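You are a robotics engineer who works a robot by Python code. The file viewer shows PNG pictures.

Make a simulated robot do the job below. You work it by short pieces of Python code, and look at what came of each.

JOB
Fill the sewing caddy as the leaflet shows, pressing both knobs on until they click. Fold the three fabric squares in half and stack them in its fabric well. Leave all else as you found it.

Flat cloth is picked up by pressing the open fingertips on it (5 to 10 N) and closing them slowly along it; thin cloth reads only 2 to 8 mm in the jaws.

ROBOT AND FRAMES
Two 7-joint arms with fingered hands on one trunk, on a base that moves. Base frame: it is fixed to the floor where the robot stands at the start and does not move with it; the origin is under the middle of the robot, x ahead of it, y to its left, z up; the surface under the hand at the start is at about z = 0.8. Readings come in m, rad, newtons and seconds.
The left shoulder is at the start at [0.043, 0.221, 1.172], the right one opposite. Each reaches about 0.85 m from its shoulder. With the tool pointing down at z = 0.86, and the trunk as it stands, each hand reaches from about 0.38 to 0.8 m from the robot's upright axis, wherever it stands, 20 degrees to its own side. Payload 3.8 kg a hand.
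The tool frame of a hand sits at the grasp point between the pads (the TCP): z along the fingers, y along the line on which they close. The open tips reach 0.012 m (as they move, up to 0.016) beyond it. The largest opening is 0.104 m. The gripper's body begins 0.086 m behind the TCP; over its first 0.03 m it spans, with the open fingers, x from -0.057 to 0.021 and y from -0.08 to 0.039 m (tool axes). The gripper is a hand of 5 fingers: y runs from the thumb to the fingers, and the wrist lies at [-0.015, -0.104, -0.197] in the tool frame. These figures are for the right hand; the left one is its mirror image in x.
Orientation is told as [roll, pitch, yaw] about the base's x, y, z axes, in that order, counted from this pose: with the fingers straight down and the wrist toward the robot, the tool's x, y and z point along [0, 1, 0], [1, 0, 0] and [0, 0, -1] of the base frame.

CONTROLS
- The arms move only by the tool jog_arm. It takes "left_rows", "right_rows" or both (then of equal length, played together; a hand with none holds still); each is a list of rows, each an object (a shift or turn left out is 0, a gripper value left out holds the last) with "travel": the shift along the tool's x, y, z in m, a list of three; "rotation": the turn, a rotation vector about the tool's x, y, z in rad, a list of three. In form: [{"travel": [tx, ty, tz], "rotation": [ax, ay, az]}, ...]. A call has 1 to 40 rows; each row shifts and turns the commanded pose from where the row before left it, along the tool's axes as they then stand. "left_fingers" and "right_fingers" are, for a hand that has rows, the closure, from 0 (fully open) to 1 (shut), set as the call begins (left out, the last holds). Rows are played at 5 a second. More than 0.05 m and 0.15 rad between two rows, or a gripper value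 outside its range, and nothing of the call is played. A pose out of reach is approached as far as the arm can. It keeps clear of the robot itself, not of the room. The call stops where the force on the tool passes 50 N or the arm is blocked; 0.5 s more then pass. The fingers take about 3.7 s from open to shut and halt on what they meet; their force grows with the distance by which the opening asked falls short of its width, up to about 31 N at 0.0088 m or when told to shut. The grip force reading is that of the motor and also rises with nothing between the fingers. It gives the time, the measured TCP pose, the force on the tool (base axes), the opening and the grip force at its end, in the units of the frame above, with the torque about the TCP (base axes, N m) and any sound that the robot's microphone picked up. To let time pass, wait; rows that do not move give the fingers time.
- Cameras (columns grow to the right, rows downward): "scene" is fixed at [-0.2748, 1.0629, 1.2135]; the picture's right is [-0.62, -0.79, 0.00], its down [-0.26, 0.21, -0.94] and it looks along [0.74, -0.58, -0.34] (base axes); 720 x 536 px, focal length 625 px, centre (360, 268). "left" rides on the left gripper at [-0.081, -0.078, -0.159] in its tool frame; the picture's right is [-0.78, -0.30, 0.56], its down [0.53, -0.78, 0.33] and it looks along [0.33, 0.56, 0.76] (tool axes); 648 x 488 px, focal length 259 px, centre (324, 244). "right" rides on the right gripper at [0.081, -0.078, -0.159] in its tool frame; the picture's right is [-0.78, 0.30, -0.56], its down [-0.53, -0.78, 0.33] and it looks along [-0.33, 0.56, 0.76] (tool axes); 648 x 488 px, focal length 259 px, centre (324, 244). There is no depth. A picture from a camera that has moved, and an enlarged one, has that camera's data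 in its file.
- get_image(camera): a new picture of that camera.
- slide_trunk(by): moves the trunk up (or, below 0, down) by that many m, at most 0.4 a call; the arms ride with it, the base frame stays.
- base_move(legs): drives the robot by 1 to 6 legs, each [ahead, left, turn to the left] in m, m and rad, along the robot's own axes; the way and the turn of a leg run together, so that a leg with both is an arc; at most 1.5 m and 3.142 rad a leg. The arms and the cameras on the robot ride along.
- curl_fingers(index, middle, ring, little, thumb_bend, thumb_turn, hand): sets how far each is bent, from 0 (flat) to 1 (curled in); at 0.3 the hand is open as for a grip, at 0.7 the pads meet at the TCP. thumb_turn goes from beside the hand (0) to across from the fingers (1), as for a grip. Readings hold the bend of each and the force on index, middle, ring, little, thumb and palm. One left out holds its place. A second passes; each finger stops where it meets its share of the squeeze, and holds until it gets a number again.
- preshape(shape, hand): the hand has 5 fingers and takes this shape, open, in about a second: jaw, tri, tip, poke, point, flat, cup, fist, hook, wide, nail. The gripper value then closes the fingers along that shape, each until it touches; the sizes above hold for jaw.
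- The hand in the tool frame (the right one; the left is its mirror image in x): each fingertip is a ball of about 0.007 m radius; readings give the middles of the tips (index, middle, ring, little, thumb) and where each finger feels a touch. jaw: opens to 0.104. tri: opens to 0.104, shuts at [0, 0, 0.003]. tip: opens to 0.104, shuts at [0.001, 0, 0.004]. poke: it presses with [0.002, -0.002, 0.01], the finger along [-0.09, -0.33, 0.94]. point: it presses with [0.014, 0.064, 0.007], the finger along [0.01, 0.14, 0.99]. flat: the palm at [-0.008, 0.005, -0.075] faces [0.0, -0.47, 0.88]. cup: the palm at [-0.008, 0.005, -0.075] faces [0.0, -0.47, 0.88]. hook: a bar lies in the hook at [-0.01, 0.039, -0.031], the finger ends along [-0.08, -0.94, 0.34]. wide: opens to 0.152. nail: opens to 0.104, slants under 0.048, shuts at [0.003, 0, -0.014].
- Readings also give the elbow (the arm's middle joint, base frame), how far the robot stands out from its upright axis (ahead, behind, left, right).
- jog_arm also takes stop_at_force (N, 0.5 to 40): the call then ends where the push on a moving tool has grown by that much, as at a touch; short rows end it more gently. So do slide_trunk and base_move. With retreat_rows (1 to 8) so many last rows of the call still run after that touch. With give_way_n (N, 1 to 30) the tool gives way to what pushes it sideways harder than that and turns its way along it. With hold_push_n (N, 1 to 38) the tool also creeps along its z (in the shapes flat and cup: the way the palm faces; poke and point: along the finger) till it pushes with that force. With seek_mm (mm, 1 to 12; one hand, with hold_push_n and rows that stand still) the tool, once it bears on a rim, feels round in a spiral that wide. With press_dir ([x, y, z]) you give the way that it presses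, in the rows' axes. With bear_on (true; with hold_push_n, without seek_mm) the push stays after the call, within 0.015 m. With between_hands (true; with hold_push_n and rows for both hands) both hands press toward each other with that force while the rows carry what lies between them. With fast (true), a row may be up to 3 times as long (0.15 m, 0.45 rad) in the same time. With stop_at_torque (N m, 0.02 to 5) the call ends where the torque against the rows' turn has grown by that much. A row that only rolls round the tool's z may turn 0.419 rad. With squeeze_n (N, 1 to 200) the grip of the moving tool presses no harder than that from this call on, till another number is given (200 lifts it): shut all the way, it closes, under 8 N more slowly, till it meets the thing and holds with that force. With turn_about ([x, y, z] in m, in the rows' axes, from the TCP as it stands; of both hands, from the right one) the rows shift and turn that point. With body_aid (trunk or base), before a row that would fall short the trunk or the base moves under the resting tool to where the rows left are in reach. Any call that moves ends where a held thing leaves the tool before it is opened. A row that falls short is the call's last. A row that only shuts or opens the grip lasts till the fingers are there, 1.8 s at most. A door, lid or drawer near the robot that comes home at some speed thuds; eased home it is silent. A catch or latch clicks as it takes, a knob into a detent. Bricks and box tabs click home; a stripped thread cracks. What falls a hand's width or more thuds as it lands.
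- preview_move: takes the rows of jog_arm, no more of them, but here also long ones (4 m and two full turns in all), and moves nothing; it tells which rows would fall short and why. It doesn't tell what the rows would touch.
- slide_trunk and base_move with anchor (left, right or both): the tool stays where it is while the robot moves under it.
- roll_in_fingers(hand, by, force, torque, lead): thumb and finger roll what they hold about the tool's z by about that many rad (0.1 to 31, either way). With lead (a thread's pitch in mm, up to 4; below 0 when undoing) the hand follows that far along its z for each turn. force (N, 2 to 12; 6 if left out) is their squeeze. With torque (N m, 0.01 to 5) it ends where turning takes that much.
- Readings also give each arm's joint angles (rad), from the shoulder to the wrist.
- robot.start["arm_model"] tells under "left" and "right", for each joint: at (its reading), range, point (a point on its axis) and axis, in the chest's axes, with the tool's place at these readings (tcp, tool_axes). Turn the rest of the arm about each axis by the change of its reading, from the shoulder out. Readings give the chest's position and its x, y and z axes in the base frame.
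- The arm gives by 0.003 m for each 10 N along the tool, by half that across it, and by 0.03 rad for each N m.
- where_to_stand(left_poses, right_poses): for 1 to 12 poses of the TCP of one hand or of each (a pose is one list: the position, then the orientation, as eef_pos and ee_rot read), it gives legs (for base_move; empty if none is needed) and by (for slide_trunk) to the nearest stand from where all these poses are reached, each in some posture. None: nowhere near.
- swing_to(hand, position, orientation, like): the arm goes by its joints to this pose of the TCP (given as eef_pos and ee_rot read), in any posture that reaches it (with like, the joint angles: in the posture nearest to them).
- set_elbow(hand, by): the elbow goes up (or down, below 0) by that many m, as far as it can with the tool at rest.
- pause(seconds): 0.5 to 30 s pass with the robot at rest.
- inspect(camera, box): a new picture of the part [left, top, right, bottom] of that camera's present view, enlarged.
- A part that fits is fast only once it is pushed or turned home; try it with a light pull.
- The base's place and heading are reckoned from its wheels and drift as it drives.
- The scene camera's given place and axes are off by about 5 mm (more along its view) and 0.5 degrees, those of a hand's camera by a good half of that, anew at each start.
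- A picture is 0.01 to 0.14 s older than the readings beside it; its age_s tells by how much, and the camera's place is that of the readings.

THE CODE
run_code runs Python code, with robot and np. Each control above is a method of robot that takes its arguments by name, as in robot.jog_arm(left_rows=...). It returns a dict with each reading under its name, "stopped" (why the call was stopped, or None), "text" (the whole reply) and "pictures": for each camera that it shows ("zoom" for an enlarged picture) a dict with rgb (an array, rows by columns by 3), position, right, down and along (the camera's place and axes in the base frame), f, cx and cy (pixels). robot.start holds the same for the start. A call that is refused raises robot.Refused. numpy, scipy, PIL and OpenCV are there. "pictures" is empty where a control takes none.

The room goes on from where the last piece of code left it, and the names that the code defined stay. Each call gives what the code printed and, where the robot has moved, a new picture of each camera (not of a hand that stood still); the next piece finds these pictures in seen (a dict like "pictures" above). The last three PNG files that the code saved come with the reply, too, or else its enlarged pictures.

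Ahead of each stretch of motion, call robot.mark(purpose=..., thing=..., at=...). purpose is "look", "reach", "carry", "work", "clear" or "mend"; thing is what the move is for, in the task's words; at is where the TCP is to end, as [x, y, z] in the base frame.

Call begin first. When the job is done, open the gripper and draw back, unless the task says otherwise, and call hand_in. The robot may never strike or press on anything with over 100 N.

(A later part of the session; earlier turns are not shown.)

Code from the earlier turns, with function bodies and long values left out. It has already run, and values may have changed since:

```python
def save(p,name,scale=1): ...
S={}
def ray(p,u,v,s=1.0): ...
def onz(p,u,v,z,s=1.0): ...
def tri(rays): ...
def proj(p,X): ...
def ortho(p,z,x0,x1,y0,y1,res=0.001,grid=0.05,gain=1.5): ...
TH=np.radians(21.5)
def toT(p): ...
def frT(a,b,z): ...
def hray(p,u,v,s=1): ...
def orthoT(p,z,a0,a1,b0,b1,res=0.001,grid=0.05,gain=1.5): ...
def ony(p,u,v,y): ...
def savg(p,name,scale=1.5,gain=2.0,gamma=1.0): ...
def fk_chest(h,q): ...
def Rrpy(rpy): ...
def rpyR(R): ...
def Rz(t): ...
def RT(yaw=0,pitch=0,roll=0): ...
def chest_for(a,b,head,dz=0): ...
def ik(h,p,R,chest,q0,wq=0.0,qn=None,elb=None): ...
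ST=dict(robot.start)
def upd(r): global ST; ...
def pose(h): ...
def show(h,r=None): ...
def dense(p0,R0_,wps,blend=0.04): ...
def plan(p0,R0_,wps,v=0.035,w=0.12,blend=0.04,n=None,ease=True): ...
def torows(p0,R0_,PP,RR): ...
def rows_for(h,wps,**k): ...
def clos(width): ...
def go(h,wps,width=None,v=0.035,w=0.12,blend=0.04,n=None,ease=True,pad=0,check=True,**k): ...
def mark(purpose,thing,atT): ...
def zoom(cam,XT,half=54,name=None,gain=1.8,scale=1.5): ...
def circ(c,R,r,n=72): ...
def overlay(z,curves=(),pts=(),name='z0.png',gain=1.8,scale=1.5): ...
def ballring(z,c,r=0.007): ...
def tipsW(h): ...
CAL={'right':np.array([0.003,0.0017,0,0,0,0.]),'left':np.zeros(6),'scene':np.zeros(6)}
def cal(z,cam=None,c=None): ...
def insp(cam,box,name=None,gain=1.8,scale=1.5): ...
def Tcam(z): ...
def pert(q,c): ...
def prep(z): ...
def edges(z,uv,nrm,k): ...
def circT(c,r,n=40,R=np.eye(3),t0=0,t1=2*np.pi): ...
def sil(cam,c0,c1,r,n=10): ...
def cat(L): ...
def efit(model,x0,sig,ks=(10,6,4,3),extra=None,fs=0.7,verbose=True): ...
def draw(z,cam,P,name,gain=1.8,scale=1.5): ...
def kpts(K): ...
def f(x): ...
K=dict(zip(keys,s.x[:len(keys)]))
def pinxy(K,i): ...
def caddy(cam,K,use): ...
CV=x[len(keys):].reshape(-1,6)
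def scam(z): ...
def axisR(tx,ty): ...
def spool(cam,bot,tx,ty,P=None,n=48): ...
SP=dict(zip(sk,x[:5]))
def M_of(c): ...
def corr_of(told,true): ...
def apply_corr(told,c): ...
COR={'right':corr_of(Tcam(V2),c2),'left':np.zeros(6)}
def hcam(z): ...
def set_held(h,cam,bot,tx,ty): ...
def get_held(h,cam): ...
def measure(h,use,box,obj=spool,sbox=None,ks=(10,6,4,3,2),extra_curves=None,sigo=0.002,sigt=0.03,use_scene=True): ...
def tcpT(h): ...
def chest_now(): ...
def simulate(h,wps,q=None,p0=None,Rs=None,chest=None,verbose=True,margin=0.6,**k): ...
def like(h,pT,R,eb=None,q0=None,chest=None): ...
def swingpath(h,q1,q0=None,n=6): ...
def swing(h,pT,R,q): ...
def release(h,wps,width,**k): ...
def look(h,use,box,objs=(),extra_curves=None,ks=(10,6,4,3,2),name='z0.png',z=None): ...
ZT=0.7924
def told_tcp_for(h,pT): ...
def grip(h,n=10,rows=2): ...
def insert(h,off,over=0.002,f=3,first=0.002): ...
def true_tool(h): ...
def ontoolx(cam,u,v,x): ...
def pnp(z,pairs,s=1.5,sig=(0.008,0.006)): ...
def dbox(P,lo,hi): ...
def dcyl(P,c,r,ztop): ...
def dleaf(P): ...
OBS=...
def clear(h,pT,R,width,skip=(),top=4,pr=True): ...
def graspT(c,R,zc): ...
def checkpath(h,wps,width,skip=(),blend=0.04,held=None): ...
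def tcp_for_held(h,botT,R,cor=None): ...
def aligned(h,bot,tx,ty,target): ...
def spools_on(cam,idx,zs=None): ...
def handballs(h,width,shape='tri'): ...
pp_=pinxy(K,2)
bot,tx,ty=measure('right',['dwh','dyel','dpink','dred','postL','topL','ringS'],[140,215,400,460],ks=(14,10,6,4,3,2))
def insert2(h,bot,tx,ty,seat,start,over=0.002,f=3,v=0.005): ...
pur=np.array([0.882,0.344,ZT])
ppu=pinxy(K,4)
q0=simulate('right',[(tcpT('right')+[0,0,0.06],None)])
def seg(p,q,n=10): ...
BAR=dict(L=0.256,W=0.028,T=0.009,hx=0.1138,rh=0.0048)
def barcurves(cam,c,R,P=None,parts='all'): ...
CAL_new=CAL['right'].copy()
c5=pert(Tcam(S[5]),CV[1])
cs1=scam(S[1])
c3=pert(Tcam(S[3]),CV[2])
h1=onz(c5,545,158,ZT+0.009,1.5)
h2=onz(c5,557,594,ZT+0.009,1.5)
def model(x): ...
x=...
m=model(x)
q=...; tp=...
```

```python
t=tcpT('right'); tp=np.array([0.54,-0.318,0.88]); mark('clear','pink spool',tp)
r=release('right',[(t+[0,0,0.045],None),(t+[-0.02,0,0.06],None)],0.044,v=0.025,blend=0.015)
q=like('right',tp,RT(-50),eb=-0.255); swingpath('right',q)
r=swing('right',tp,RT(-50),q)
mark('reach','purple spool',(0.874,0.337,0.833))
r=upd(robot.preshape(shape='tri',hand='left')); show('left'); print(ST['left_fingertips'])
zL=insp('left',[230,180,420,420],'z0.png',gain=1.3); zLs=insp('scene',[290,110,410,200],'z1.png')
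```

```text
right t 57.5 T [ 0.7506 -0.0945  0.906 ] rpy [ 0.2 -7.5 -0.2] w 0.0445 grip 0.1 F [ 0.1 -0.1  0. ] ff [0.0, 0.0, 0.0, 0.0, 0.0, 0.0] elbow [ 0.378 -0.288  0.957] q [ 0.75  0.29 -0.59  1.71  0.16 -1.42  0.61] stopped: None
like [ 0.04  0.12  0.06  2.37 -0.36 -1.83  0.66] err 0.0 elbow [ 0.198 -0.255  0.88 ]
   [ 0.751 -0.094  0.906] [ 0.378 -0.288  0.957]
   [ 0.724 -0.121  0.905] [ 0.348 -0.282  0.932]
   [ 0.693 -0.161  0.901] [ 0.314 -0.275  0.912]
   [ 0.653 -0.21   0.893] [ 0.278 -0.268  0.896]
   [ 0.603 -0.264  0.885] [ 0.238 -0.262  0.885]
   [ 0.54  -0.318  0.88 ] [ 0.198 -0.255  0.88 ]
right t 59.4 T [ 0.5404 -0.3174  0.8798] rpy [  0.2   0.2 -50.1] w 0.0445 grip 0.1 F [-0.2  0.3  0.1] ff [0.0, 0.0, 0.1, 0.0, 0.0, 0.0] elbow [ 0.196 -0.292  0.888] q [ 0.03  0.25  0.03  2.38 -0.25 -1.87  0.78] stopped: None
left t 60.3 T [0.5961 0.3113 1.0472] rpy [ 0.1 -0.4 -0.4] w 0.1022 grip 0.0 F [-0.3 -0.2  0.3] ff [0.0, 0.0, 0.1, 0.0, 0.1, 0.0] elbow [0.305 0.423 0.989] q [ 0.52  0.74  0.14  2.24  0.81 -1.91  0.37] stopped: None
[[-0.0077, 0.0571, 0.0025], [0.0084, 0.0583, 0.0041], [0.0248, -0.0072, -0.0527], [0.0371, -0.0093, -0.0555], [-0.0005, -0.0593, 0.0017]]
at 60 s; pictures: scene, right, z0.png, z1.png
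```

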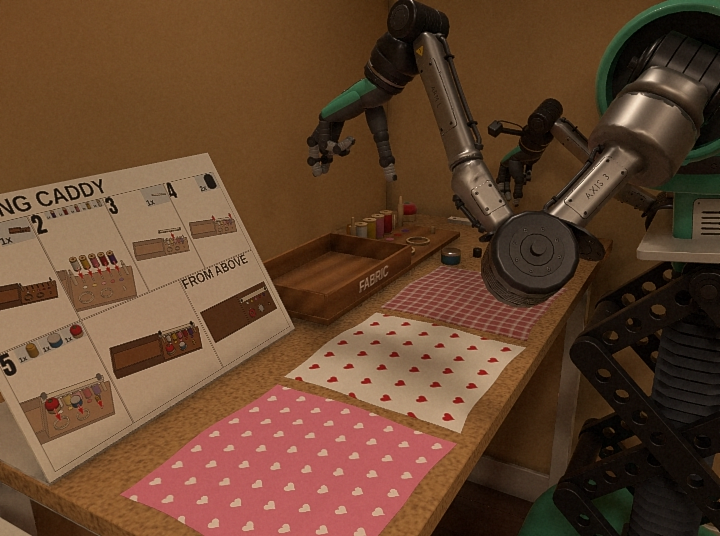

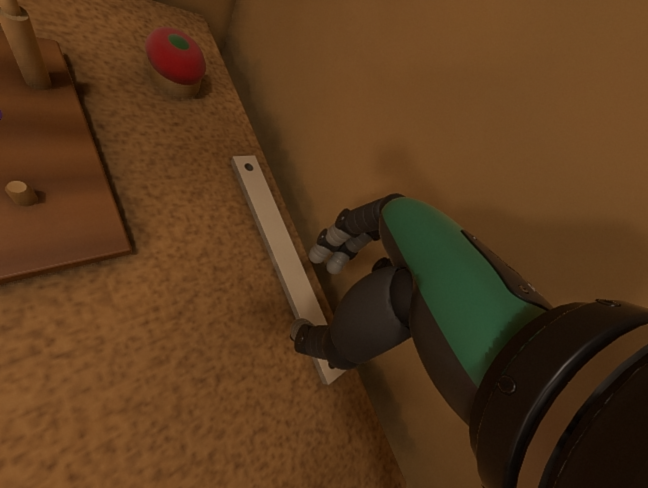

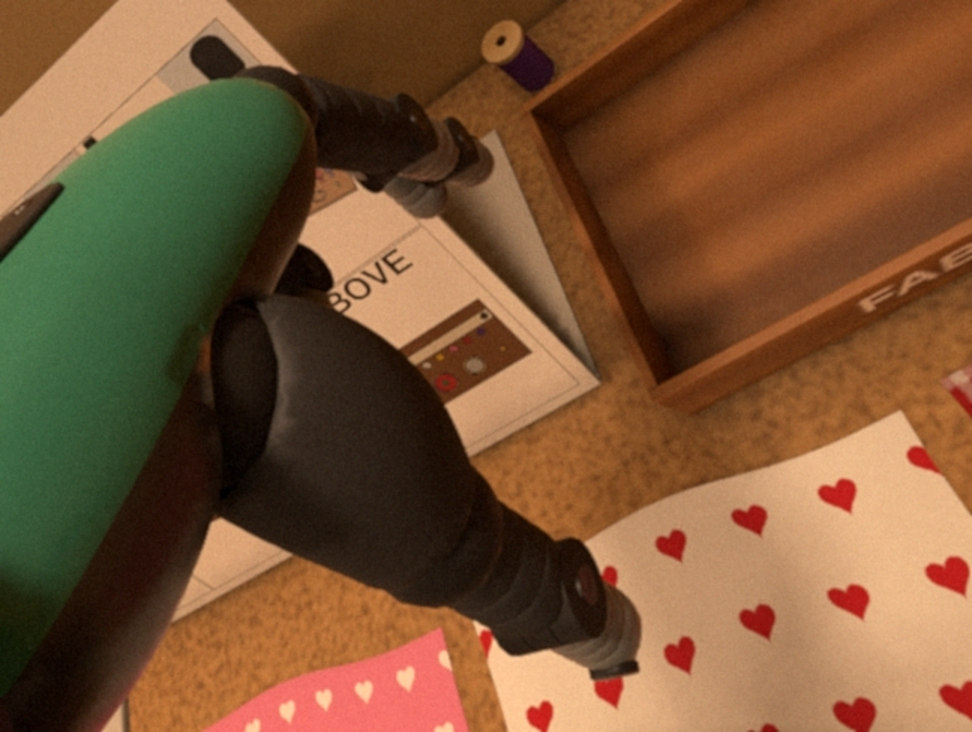

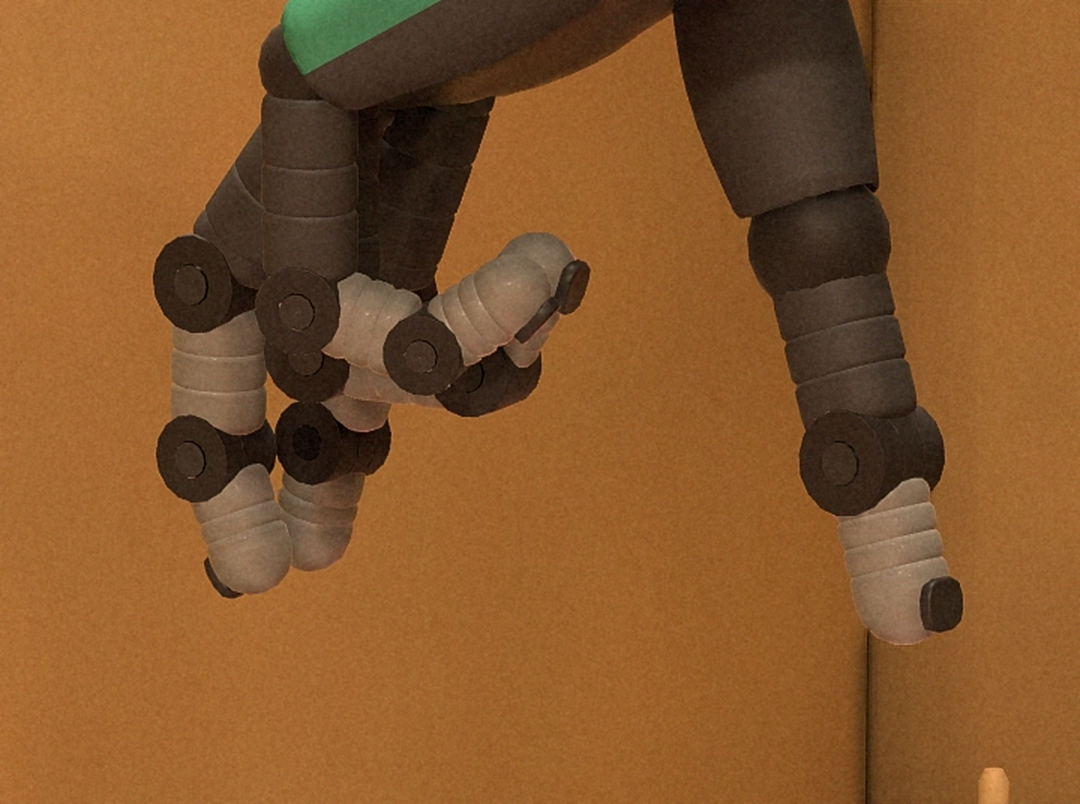

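```python
zL2=insp('left',[450,0,648,180])
cl,o=look('left',['dwh','dyel','postL','topL','ringL'],None,[],z=zL2,name='z0.png',ks=(5,4,3,2),extra_curves=lambda c:[spool(c,pinxy(K,0),0,0),spool(c,pinxy(K,1),0,0)])
cl=hcam(zL); cs=scam(zLs); ct=Tcam(zL); p,R=pose('left'); dd=[]
for nm,(u,v),(us,vs),i in [('index',(468,161),(313,532),0),('middle',(420,192),(250,552),1),('thumb',(601,630),(901,595),4)]:
    X,e=tri([ray(cl,u,v,1.5),ray(cs,us,vs,1.5)]); Xt=toT(p+R@np.array(ST['left_fingertips'][i]))
    a=M_of(cl).T@(X-cl['position']); b=M_of(ct).T@(Xt-ct['position']); dd.append(b-a); print(nm,X,e,'told',Xt,'cal',b-a)
CAL['left']=np.r_[np.mean(dd,0),0,0,0]; COR['left']=corr_of(Tcam(zL),cl); print(CAL['left'],COR['left'],told_tcp_for('left',[0,0,0]))
Rg=RT(45,10,-8); g=told_tcp_for('left',graspT(pur,Rg,0.829)); t=tcpT('left')
wps=[((0.76,0.285,0.985),RT(30,8,-6)),(g+[-0.016,-0.012,0.085],Rg),(g+[-0.005,0,0.045],Rg)]
checkpath('left',wps,0.04); simulate('left',wps+[(g,Rg)])
print(robot.preview_move(left_rows=rows_for('left',wps+[(g,Rg)]))['text'])
```

```text
edge fit: n 421 median 0.4 inliers 0.86
cor [ 0.0065  0.0072 -0.0005 -0.005   0.0066  0.0024]
index [0.658  0.3095 1.0387] [0.0008 0.0008] told [0.6531 0.3032 1.0451] cal [-0.003  -0.0016 -0.0032]
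middle [0.6592 0.3276 1.0382] [0.001 0.001] told [0.6545 0.3193 1.0435] cal [-0.0008 -0.0023 -0.0029]
thumb [0.5374 0.3194 1.0399] [0.0001 0.0001] told [0.5368 0.3112 1.0451] cal [-0.0023 -0.0059 -0.0012]
[-0.002  -0.0033 -0.0024  0.      0.      0.    ] [ 0.0047  0.0082 -0.0046 -0.005   0.0066  0.0024] [-0.0035 -0.0076  0.0055]
path clearance [('leaflet', 0.0062, [0.831, 0.312, 0.942]), ('back wall', 0.0146, [0.873, 0.336, 0.883]), ('well back', 0.0339, [0.873, 0.336, 0.883]), ('well left', 0.0386, [0.873, 0.336, 0.883])]
sim q [ 1.13  0.49 -0.96  0.9   0.26 -1.06  1.33] elbow [0.431 0.338 1.046] b range 0.338 0.482 zmin 1.001 err 0.0001
every row is in reach
left fingertips at the last pose, as now bent (base frame): [[0.724, 0.684, 0.847], [0.709, 0.692, 0.843], [0.658, 0.633, 0.885], [0.645, 0.636, 0.886], [0.67, 0.581, 0.826]]
at 60 s; pictures: scene, z0.png
```

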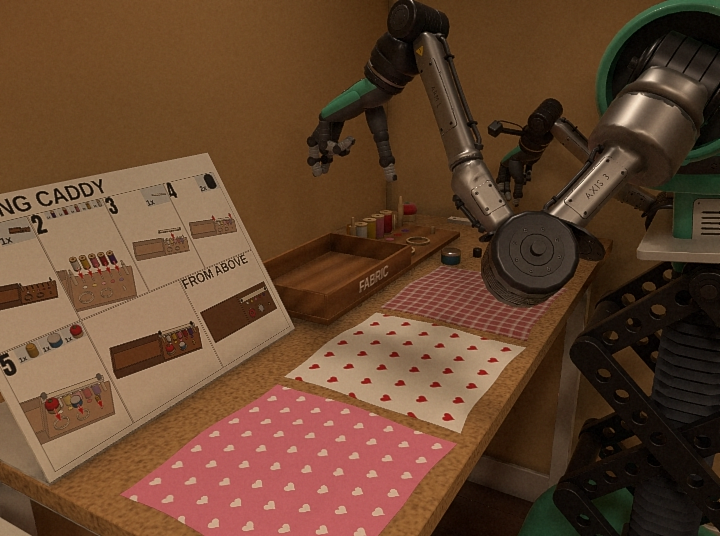

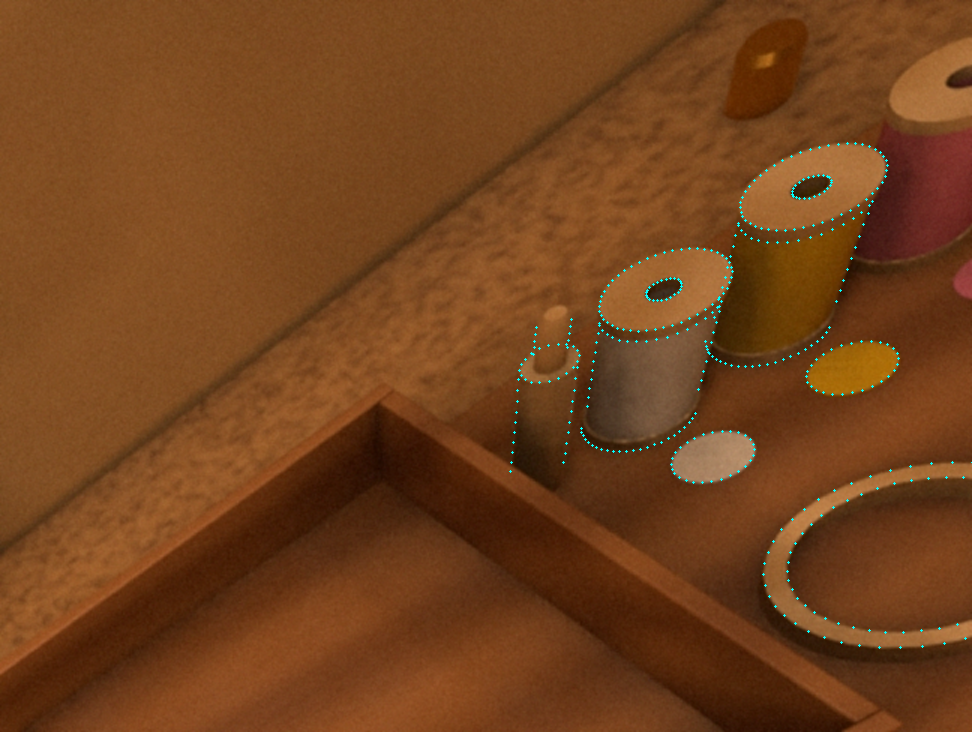

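```python
wps=[((0.76,0.255,0.975),RT(35,8,-6)),(g+[-0.02,-0.045,0.07],Rg),(g+[-0.008,-0.002,0.043],Rg)]
m=checkpath('left',wps,0.045); simulate('left',wps+[(g,Rg)]); assert m>0.012
r=go('left',wps,width=0.042,v=0.028)
zP=insp('left',[270,220,420,380],'z0.png',gain=1.3); print(ST['left_fingertips'])
```

```text
path clearance [('back wall', 0.0161, [0.87, 0.334, 0.881]), ('leaflet', 0.0252, [0.87, 0.334, 0.881]), ('well back', 0.0286, [0.87, 0.334, 0.881]), ('well left', 0.0357, [0.87, 0.334, 0.881])]
sim q [ 1.2   0.53 -1.13  0.9   0.37 -1.04  1.4 ] elbow [0.435 0.345 1.06 ] b range 0.345 0.481 zmin 1.001 err 0.0001
left t 63.8 T [0.8692 0.3339 0.8813] rpy [-8.  -9.8 44.7] w 0.0426 grip 0.0 F [-1.1 -0.3  1.3] ff [0.0, 0.0, 0.1, 0.0, 0.1, 0.1] elbow [0.42  0.317 1.012] q [ 0.98  0.38 -0.47  1.06 -0.01 -1.21  1.07] stopped: None
[[-0.0095, 0.028, 0.004], [0.0093, 0.0284, 0.0036], [0.025, -0.0066, -0.0549], [0.036, -0.0077, -0.0609], [-0.0002, -0.0292, 0.003]]
at 64 s; pictures: scene, left, z0.png
```

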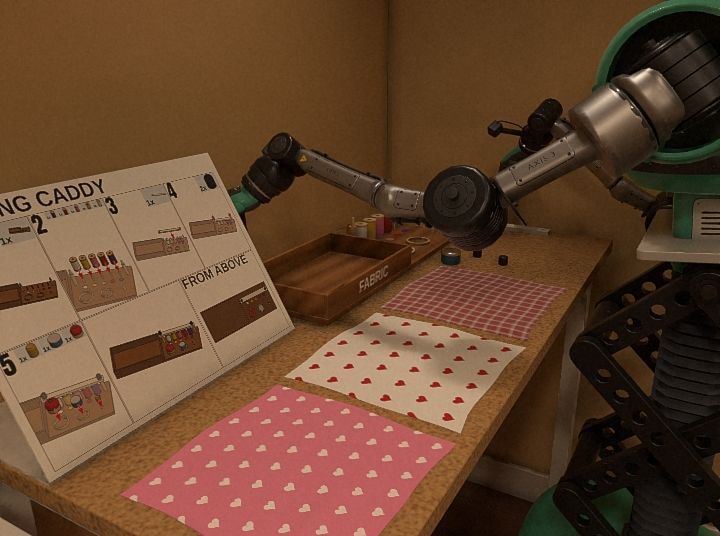

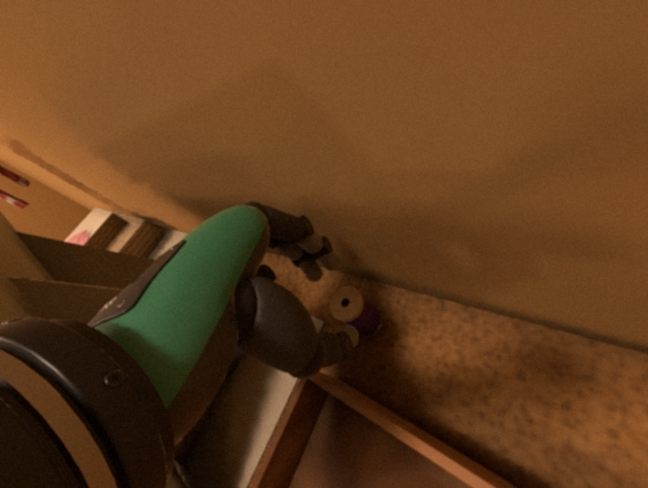

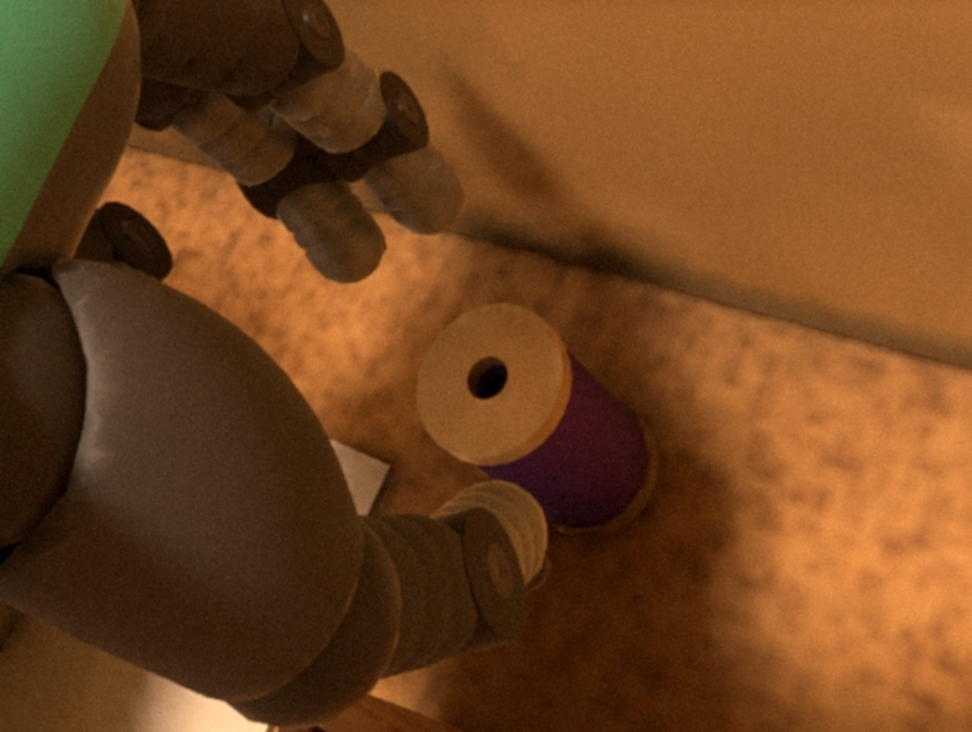

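```python
cP=hcam(zP); b0=onz(cP,487,378,ZT+SP['H'],1.5)-[0,0,SP['H']]; print(b0)
b1=efit(lambda x:[(zP,cP,*spool(cP,x,0,0))],b0,[0.004,0.004,0.004],ks=(8,6,4,3)); print('spool in this view',b1)
pT,RTo=true_tool('left'); tips=pT+np.array(ST['left_fingertips'])@RTo.T; print('tcp',pT); print(tips)
draw(zP,cP,np.concatenate([spool(cP,b1,0,0)[0]]+[ballring(cP,tips[i],0.0072) for i in (0,1,4)]),'z0.png',gain=1.5)
print('needed',graspT(b1,Rg,b1[2]+0.0366)-pT)
```

```text
[0.879  0.3469 0.7924]
edge fit: n 132 median 0.32 inliers 0.81
spool in this view [0.8782 0.3443 0.7964]
tcp [0.8727 0.3414 0.8759]
[[0.8996 0.3541 0.8779]
 [0.887  0.3679 0.8758]
 [0.8394 0.3539 0.9251]
 [0.8298 0.361  0.9293]
 [0.853  0.321  0.8683]]
needed [ 0.0048  0.0028 -0.0395]
at 64 s; pictures: z0.png
```

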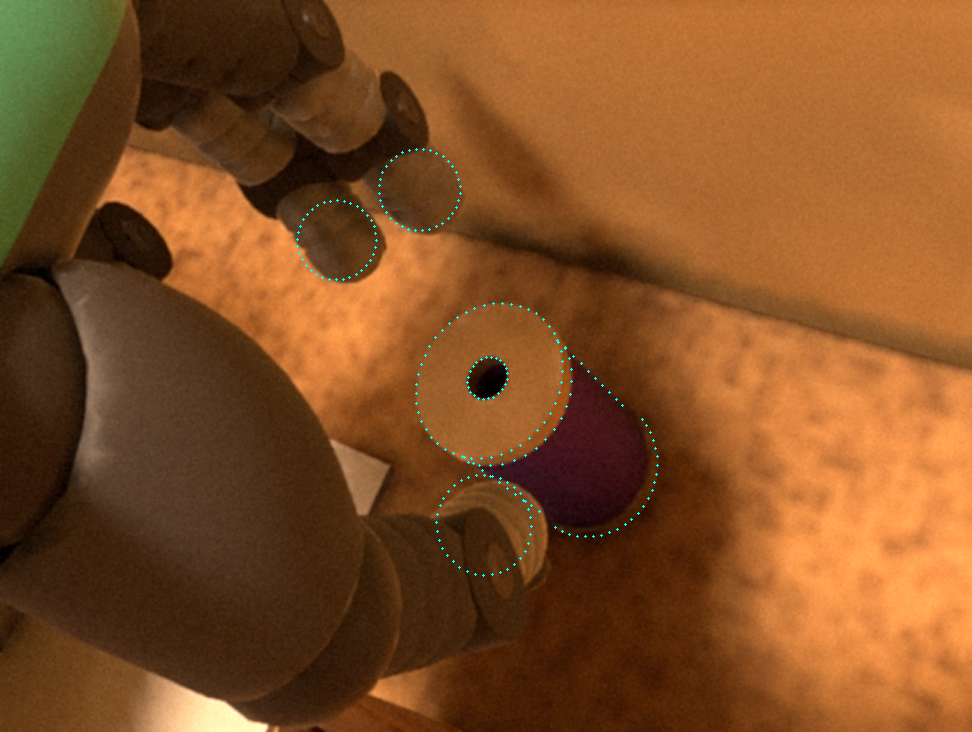

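```python
t=tcpT('left'); g=t+[0.005,0.0048,-0.0425]
r=go('left',[(np.r_[g[:2],t[2]-0.01],Rg),(g,Rg)],v=0.008,blend=0.003,ease=False,stop_at_force=4)
if not r['stopped']:
    r=grip('left')
    zP2=insp('left',[260,220,410,370],'z0.png',gain=1.5)
```

```text
left t 66.0 T [0.8752 0.3391 0.8385] rpy [ -8.1 -10.3  45.3] w 0.0426 grip 0.0 F [-0.1  0.   0.1] ff [0.1, 0.0, 0.0, 0.0, 0.0, 0.0] elbow [0.421 0.307 1.007] q [ 0.97  0.35 -0.48  0.93 -0.06 -1.09  1.12] stopped: None
left t 67.5 T [0.8745 0.339  0.8387] rpy [ -8.1 -10.3  45.3] w 0.0236 grip 9.5 F [-0.1  0.3  0.1] ff [3.6, 5.1, 0.0, 0.1, 8.8, 0.0] elbow [0.42  0.308 1.007] q [ 0.96  0.35 -0.48  0.94 -0.06 -1.09  1.12] stopped: None
[[-0.0088, 0.0182, 0.0039], [0.0092, 0.0169, 0.0038], [0.025, -0.0073, -0.0585], [0.0358, -0.0077, -0.0641], [-0.0001, -0.0198, 0.004]]
at 68 s; pictures: scene, left, z0.png
```

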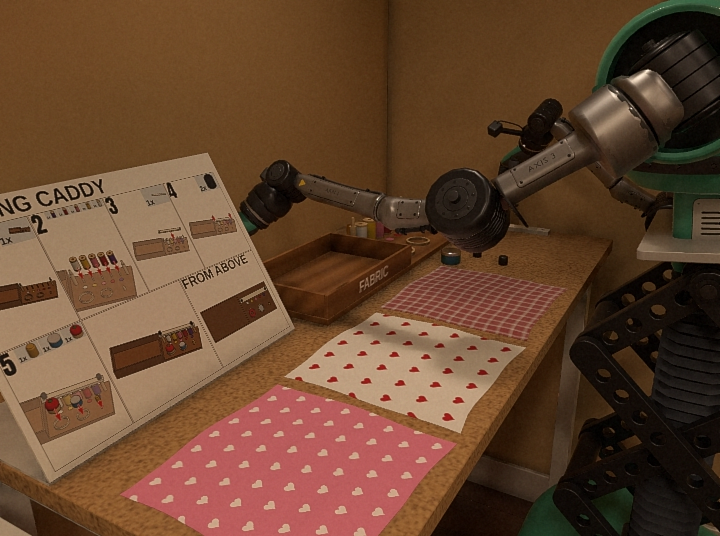

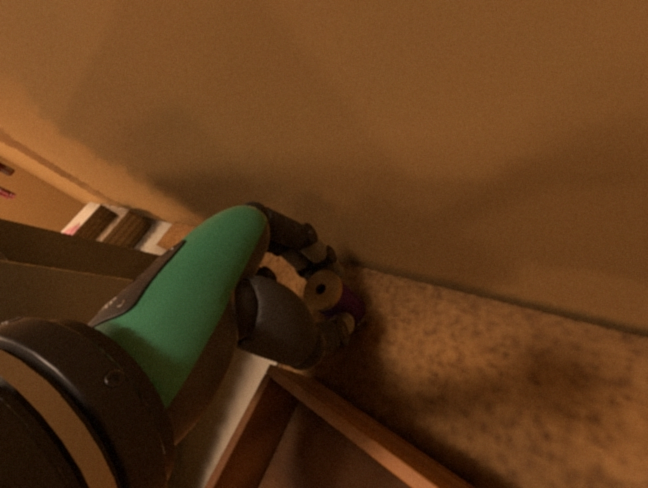

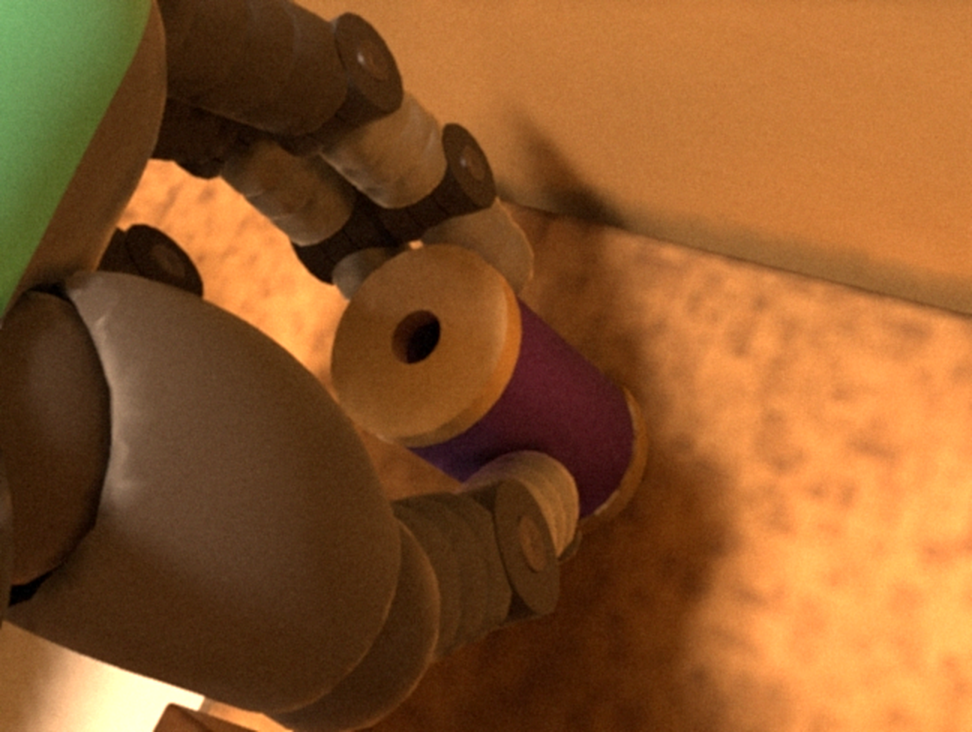

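```python
cP2=hcam(zP2); b0=onz(cP2,416,336,ZT+SP['H']+0.001,1.5)-[0,0,SP['H']]; set_held('left',cP2,b0,0,0); print(b0)
t=tcpT('left'); Rp=RT(-15,10,-8)
corl=np.array([0.006,0.003,-0.004,-0.005,0.0066,0.0024])
tg=tcp_for_held('left',ppu+[0,0,0.058],Rp,corl); print(tg)
wps=[(t+[-0.004,-0.006,0.05],Rg),((0.852,0.25,0.935),RT(38,10,-8)),((0.81,-0.10,0.945),RT(-8,10,-8)),(tg+[0,0,0.03],Rp),(tg,Rp)]
hb=(np.array([[0.003,-0.005,0.028],[0.001,-0.002,0.012]]),np.array([0.017,0.015]))
m=checkpath('left',wps,0.024,blend=0.04,held=hb); q=simulate('left',wps)
P,rad=handballs('left',0.044); QL=tg+P@(Rz(-TH)@Rp).T; P2,rad2=handballs('right',0.044); QR=tcpT('right')+P2@(Rz(-TH)@pose('right')[1]).T
print('hand to hand',(np.linalg.norm(QL[:,None]-QR[None],axis=2)-rad[:,None]-rad2[None]).min())
print(robot.preview_move(left_rows=rows_for('left',wps,v=0.04))['text'])
```

```text
[0.8786 0.3482 0.7934]
[ 0.7722 -0.1764  0.9099]
path clearance [('red', 0.0106, [0.772, -0.176, 0.91]), ('postR', 0.014, [0.772, -0.176, 0.914]), ('back wall', 0.017, [0.874, 0.339, 0.843]), ('well back', 0.0202, [0.874, 0.339, 0.843])]
sim q [ 1.37 -0.06 -1.38  1.04  0.61 -0.96  1.03] elbow [0.47  0.175 1.088] b range 0.175 0.314 zmin 0.999 err 0.0001
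hand to hand 0.04141360830560545
every row is in reach
left fingertips at the last pose, as now bent (base frame): [[0.802, 0.112, 0.91], [0.8, 0.129, 0.907], [0.763, 0.15, 0.962], [0.76, 0.161, 0.966], [0.764, 0.115, 0.903]]
at 68 s; pictures: scene, 165_zoom.png
```

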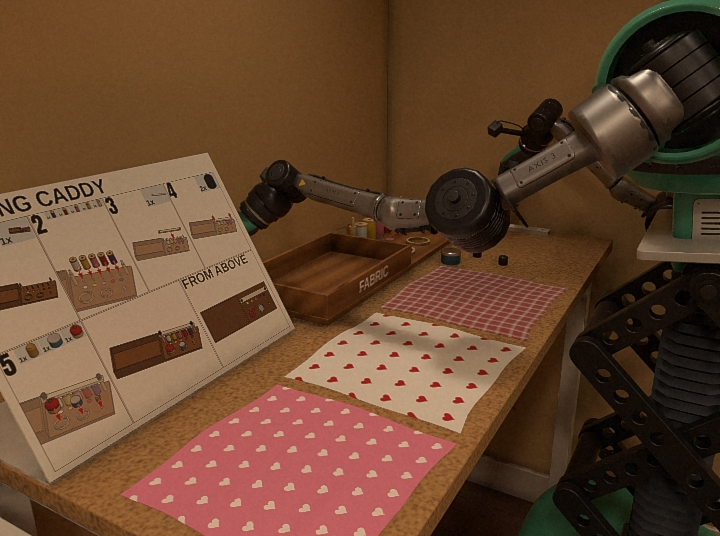

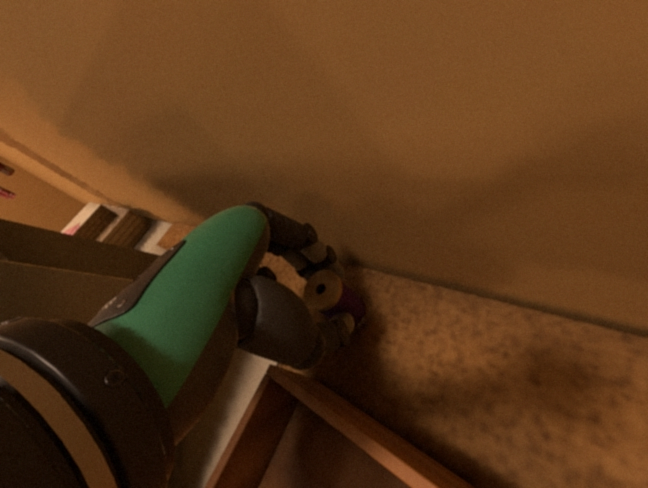

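```python
mark('carry','purple spool',tg-[0,0,0.058])
r=go('left',wps,v=0.04)
zq=insp('left',[220,230,480,470],'z0.png',gain=1.5); zs=insp('scene',[325,165,445,255],'z1.png')
```

```text
left t 71.4 T [ 0.7716 -0.1764  0.9092] rpy [ -8.   -9.6 -14.8] w 0.0213 grip 9.7 F [ 1.  -0.1 -2. ] ff [4.2, 5.8, 0.0, 0.0, 9.1, 0.0] elbow [0.466 0.171 1.077] q [ 1.32 -0.08 -1.3   1.03  0.56 -0.99  0.98] stopped: None
at 71 s; pictures: scene, left, z0.png, z1.png
```

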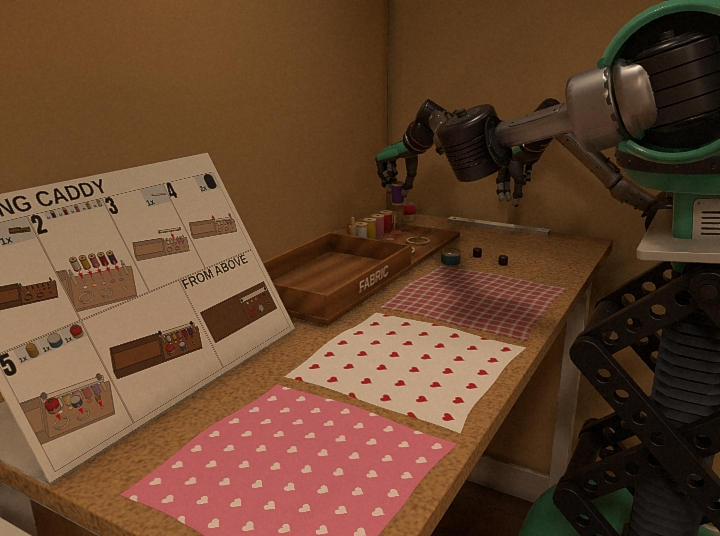

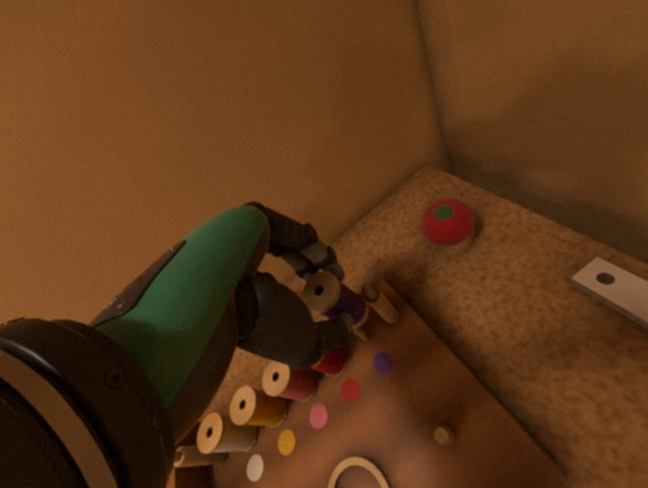

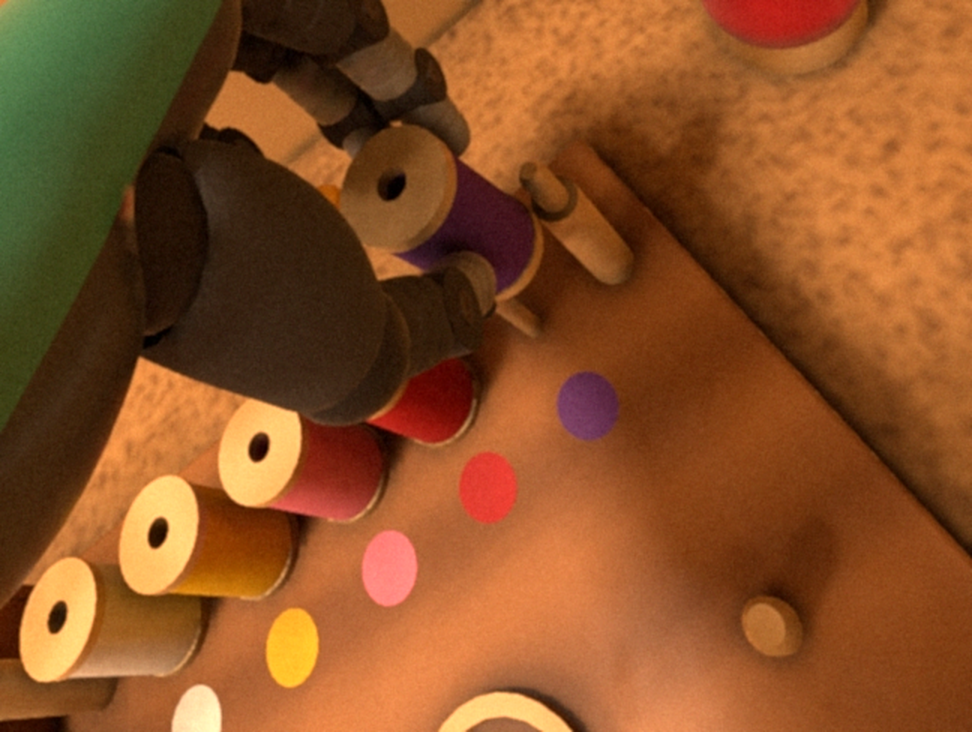

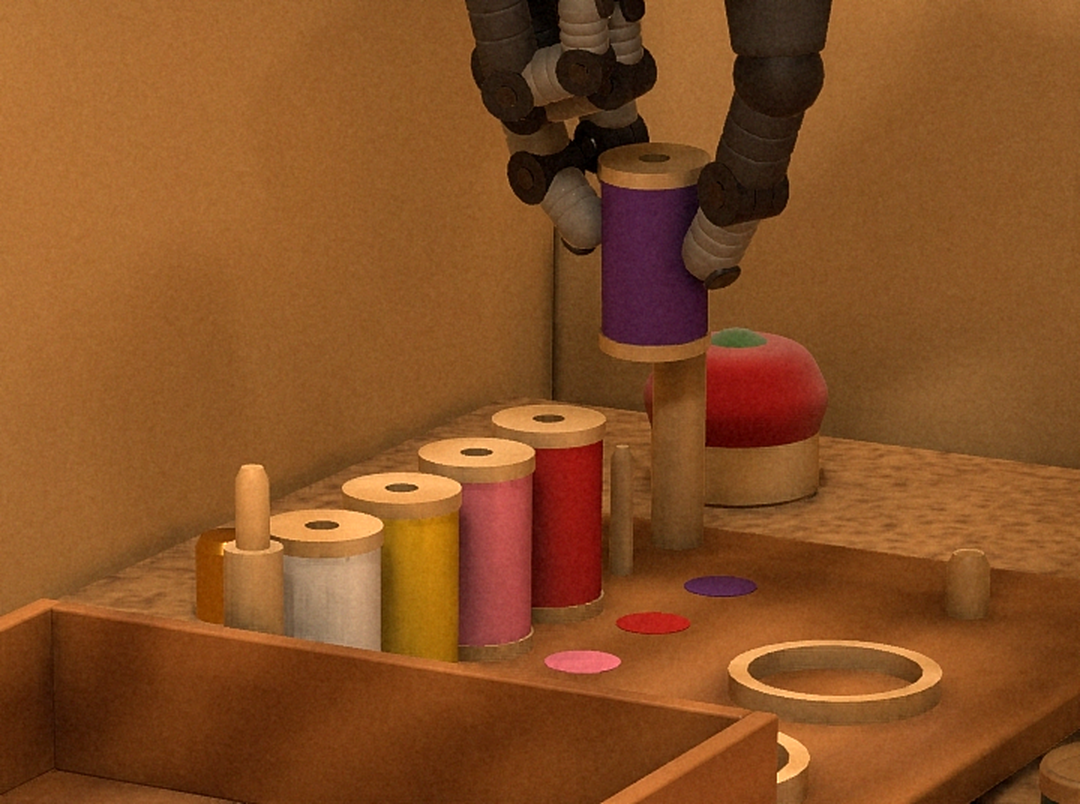

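```python
D=kpts(K)
cq=pnp(zq,[(D['dot_purple'],588,405),(D['dot_red'],488,487),(D['dot_pink'],389,568),(D['dot_yel'],292,647),(D['postR_top'],528,174),(D['thpeg'],765,626),(pinxy(K,2)+[0,0,SP['H']],259,447),(pinxy(K,1)+[0,0,SP['H']],158,533)])
top,e=tri([ray(cq,392,185,1.5),ray(scam(zs),654,157,1.5)]); print(top,e)
set_held('left',cq,top-[0,0,SP['H']],0,0)
bot,tx,ty=measure('left',['dyel','dpink','dred','dpur','postR','topR','ringS'],[240,240,480,488],ks=(6,4,3,2),extra_curves=lambda c:[circT(pinxy(K,i)+[0,0,SP['H']],SP['R'],30) for i in (1,2)])
print('off',ppu-bot)
```

```text
pnp res 2.8 [ 0.0018 -0.0069 -0.0067 -0.0012 -0.0076 -0.0003]
[ 0.7745 -0.1822  0.9184] [0.0001 0.0001]
edge fit: n 256 median 0.37 inliers 0.83
edge fit: n 513 median 0.33 inliers 0.85
held bottom [ 0.7753 -0.186   0.8671] tilt deg [-1.1  4.4] cor [ 0.0015 -0.0057 -0.0068 -0.0034 -0.0075 -0.0055]
off [ 0.0034  0.012  -0.0601]
at 71 s; pictures: z0.png, z1.png
```

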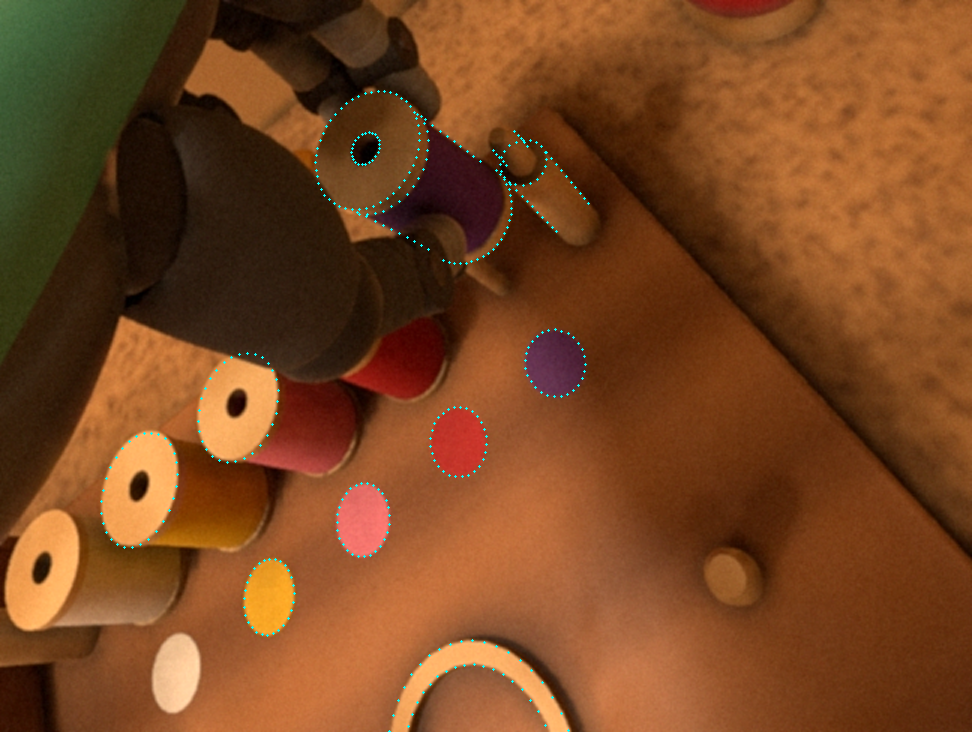

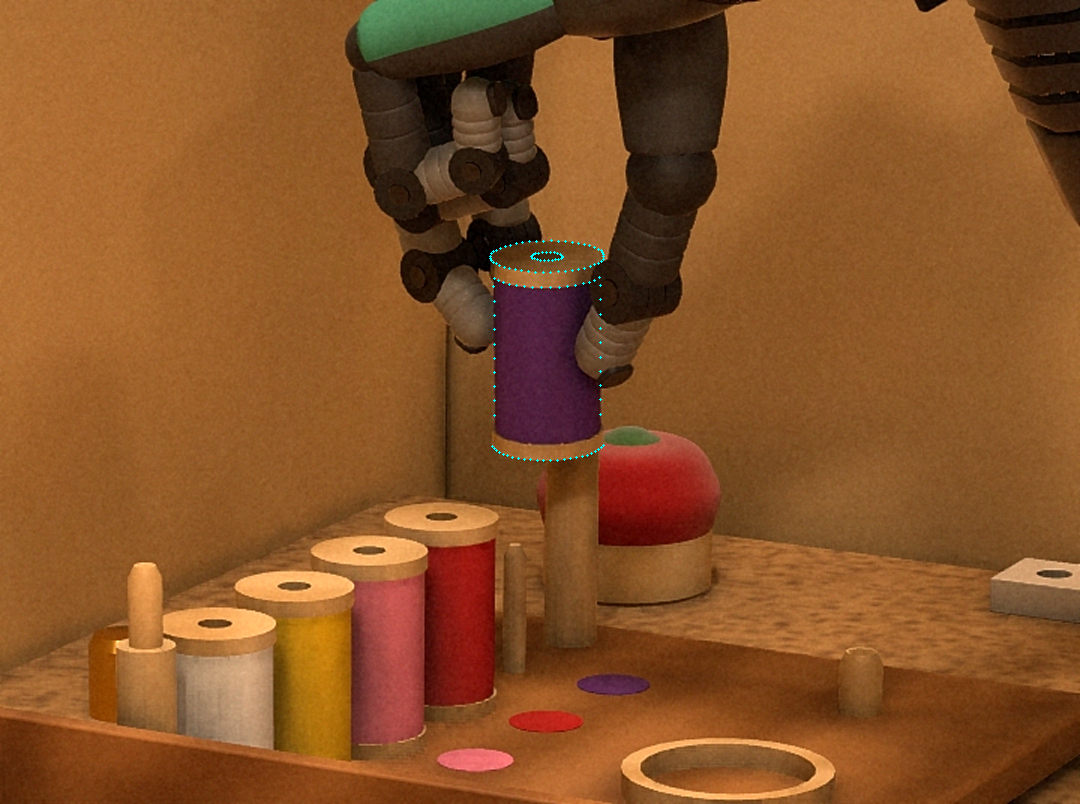

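```python
p1,R1=aligned('left',bot,tx,ty,ppu+[0,0,0.0415]); t=tcpT('left')
r=go('left',[(np.r_[p1[:2],t[2]-0.006],R1),(p1,R1)],v=0.012,w=0.05,blend=0.006)
bot,tx,ty=measure('left',['dyel','dpink','dred','dpur','postR','topR','ringS'],[240,240,480,488],ks=(8,6,4,3,2),extra_curves=lambda c:[circT(pinxy(K,i)+[0,0,SP['H']],SP['R'],30) for i in (0,1)])
print('off',ppu-bot)
```

```text
left t 72.7 T [ 0.7771 -0.1674  0.8908] rpy [ -3.8  -7.7 -15.5] w 0.0213 grip 10.1 F [ 0.7 -0.1 -1.7] ff [4.2, 5.7, 0.0, 0.1, 9.0, 0.1] elbow [0.47  0.163 1.1  ] q [ 1.42 -0.1  -1.48  0.95  0.7  -0.95  1.01] stopped: None
edge fit: n 257 median 0.39 inliers 0.88
edge fit: n 513 median 0.37 inliers 0.84
held bottom [ 0.7803 -0.1738  0.8483] tilt deg [-0.4 -0. ] cor [ 0.0011 -0.0052 -0.0066 -0.0044 -0.0093 -0.0066]
off [-0.0015 -0.0002 -0.0413]
at 73 s; pictures: scene, left, z0.png, z1.png
```

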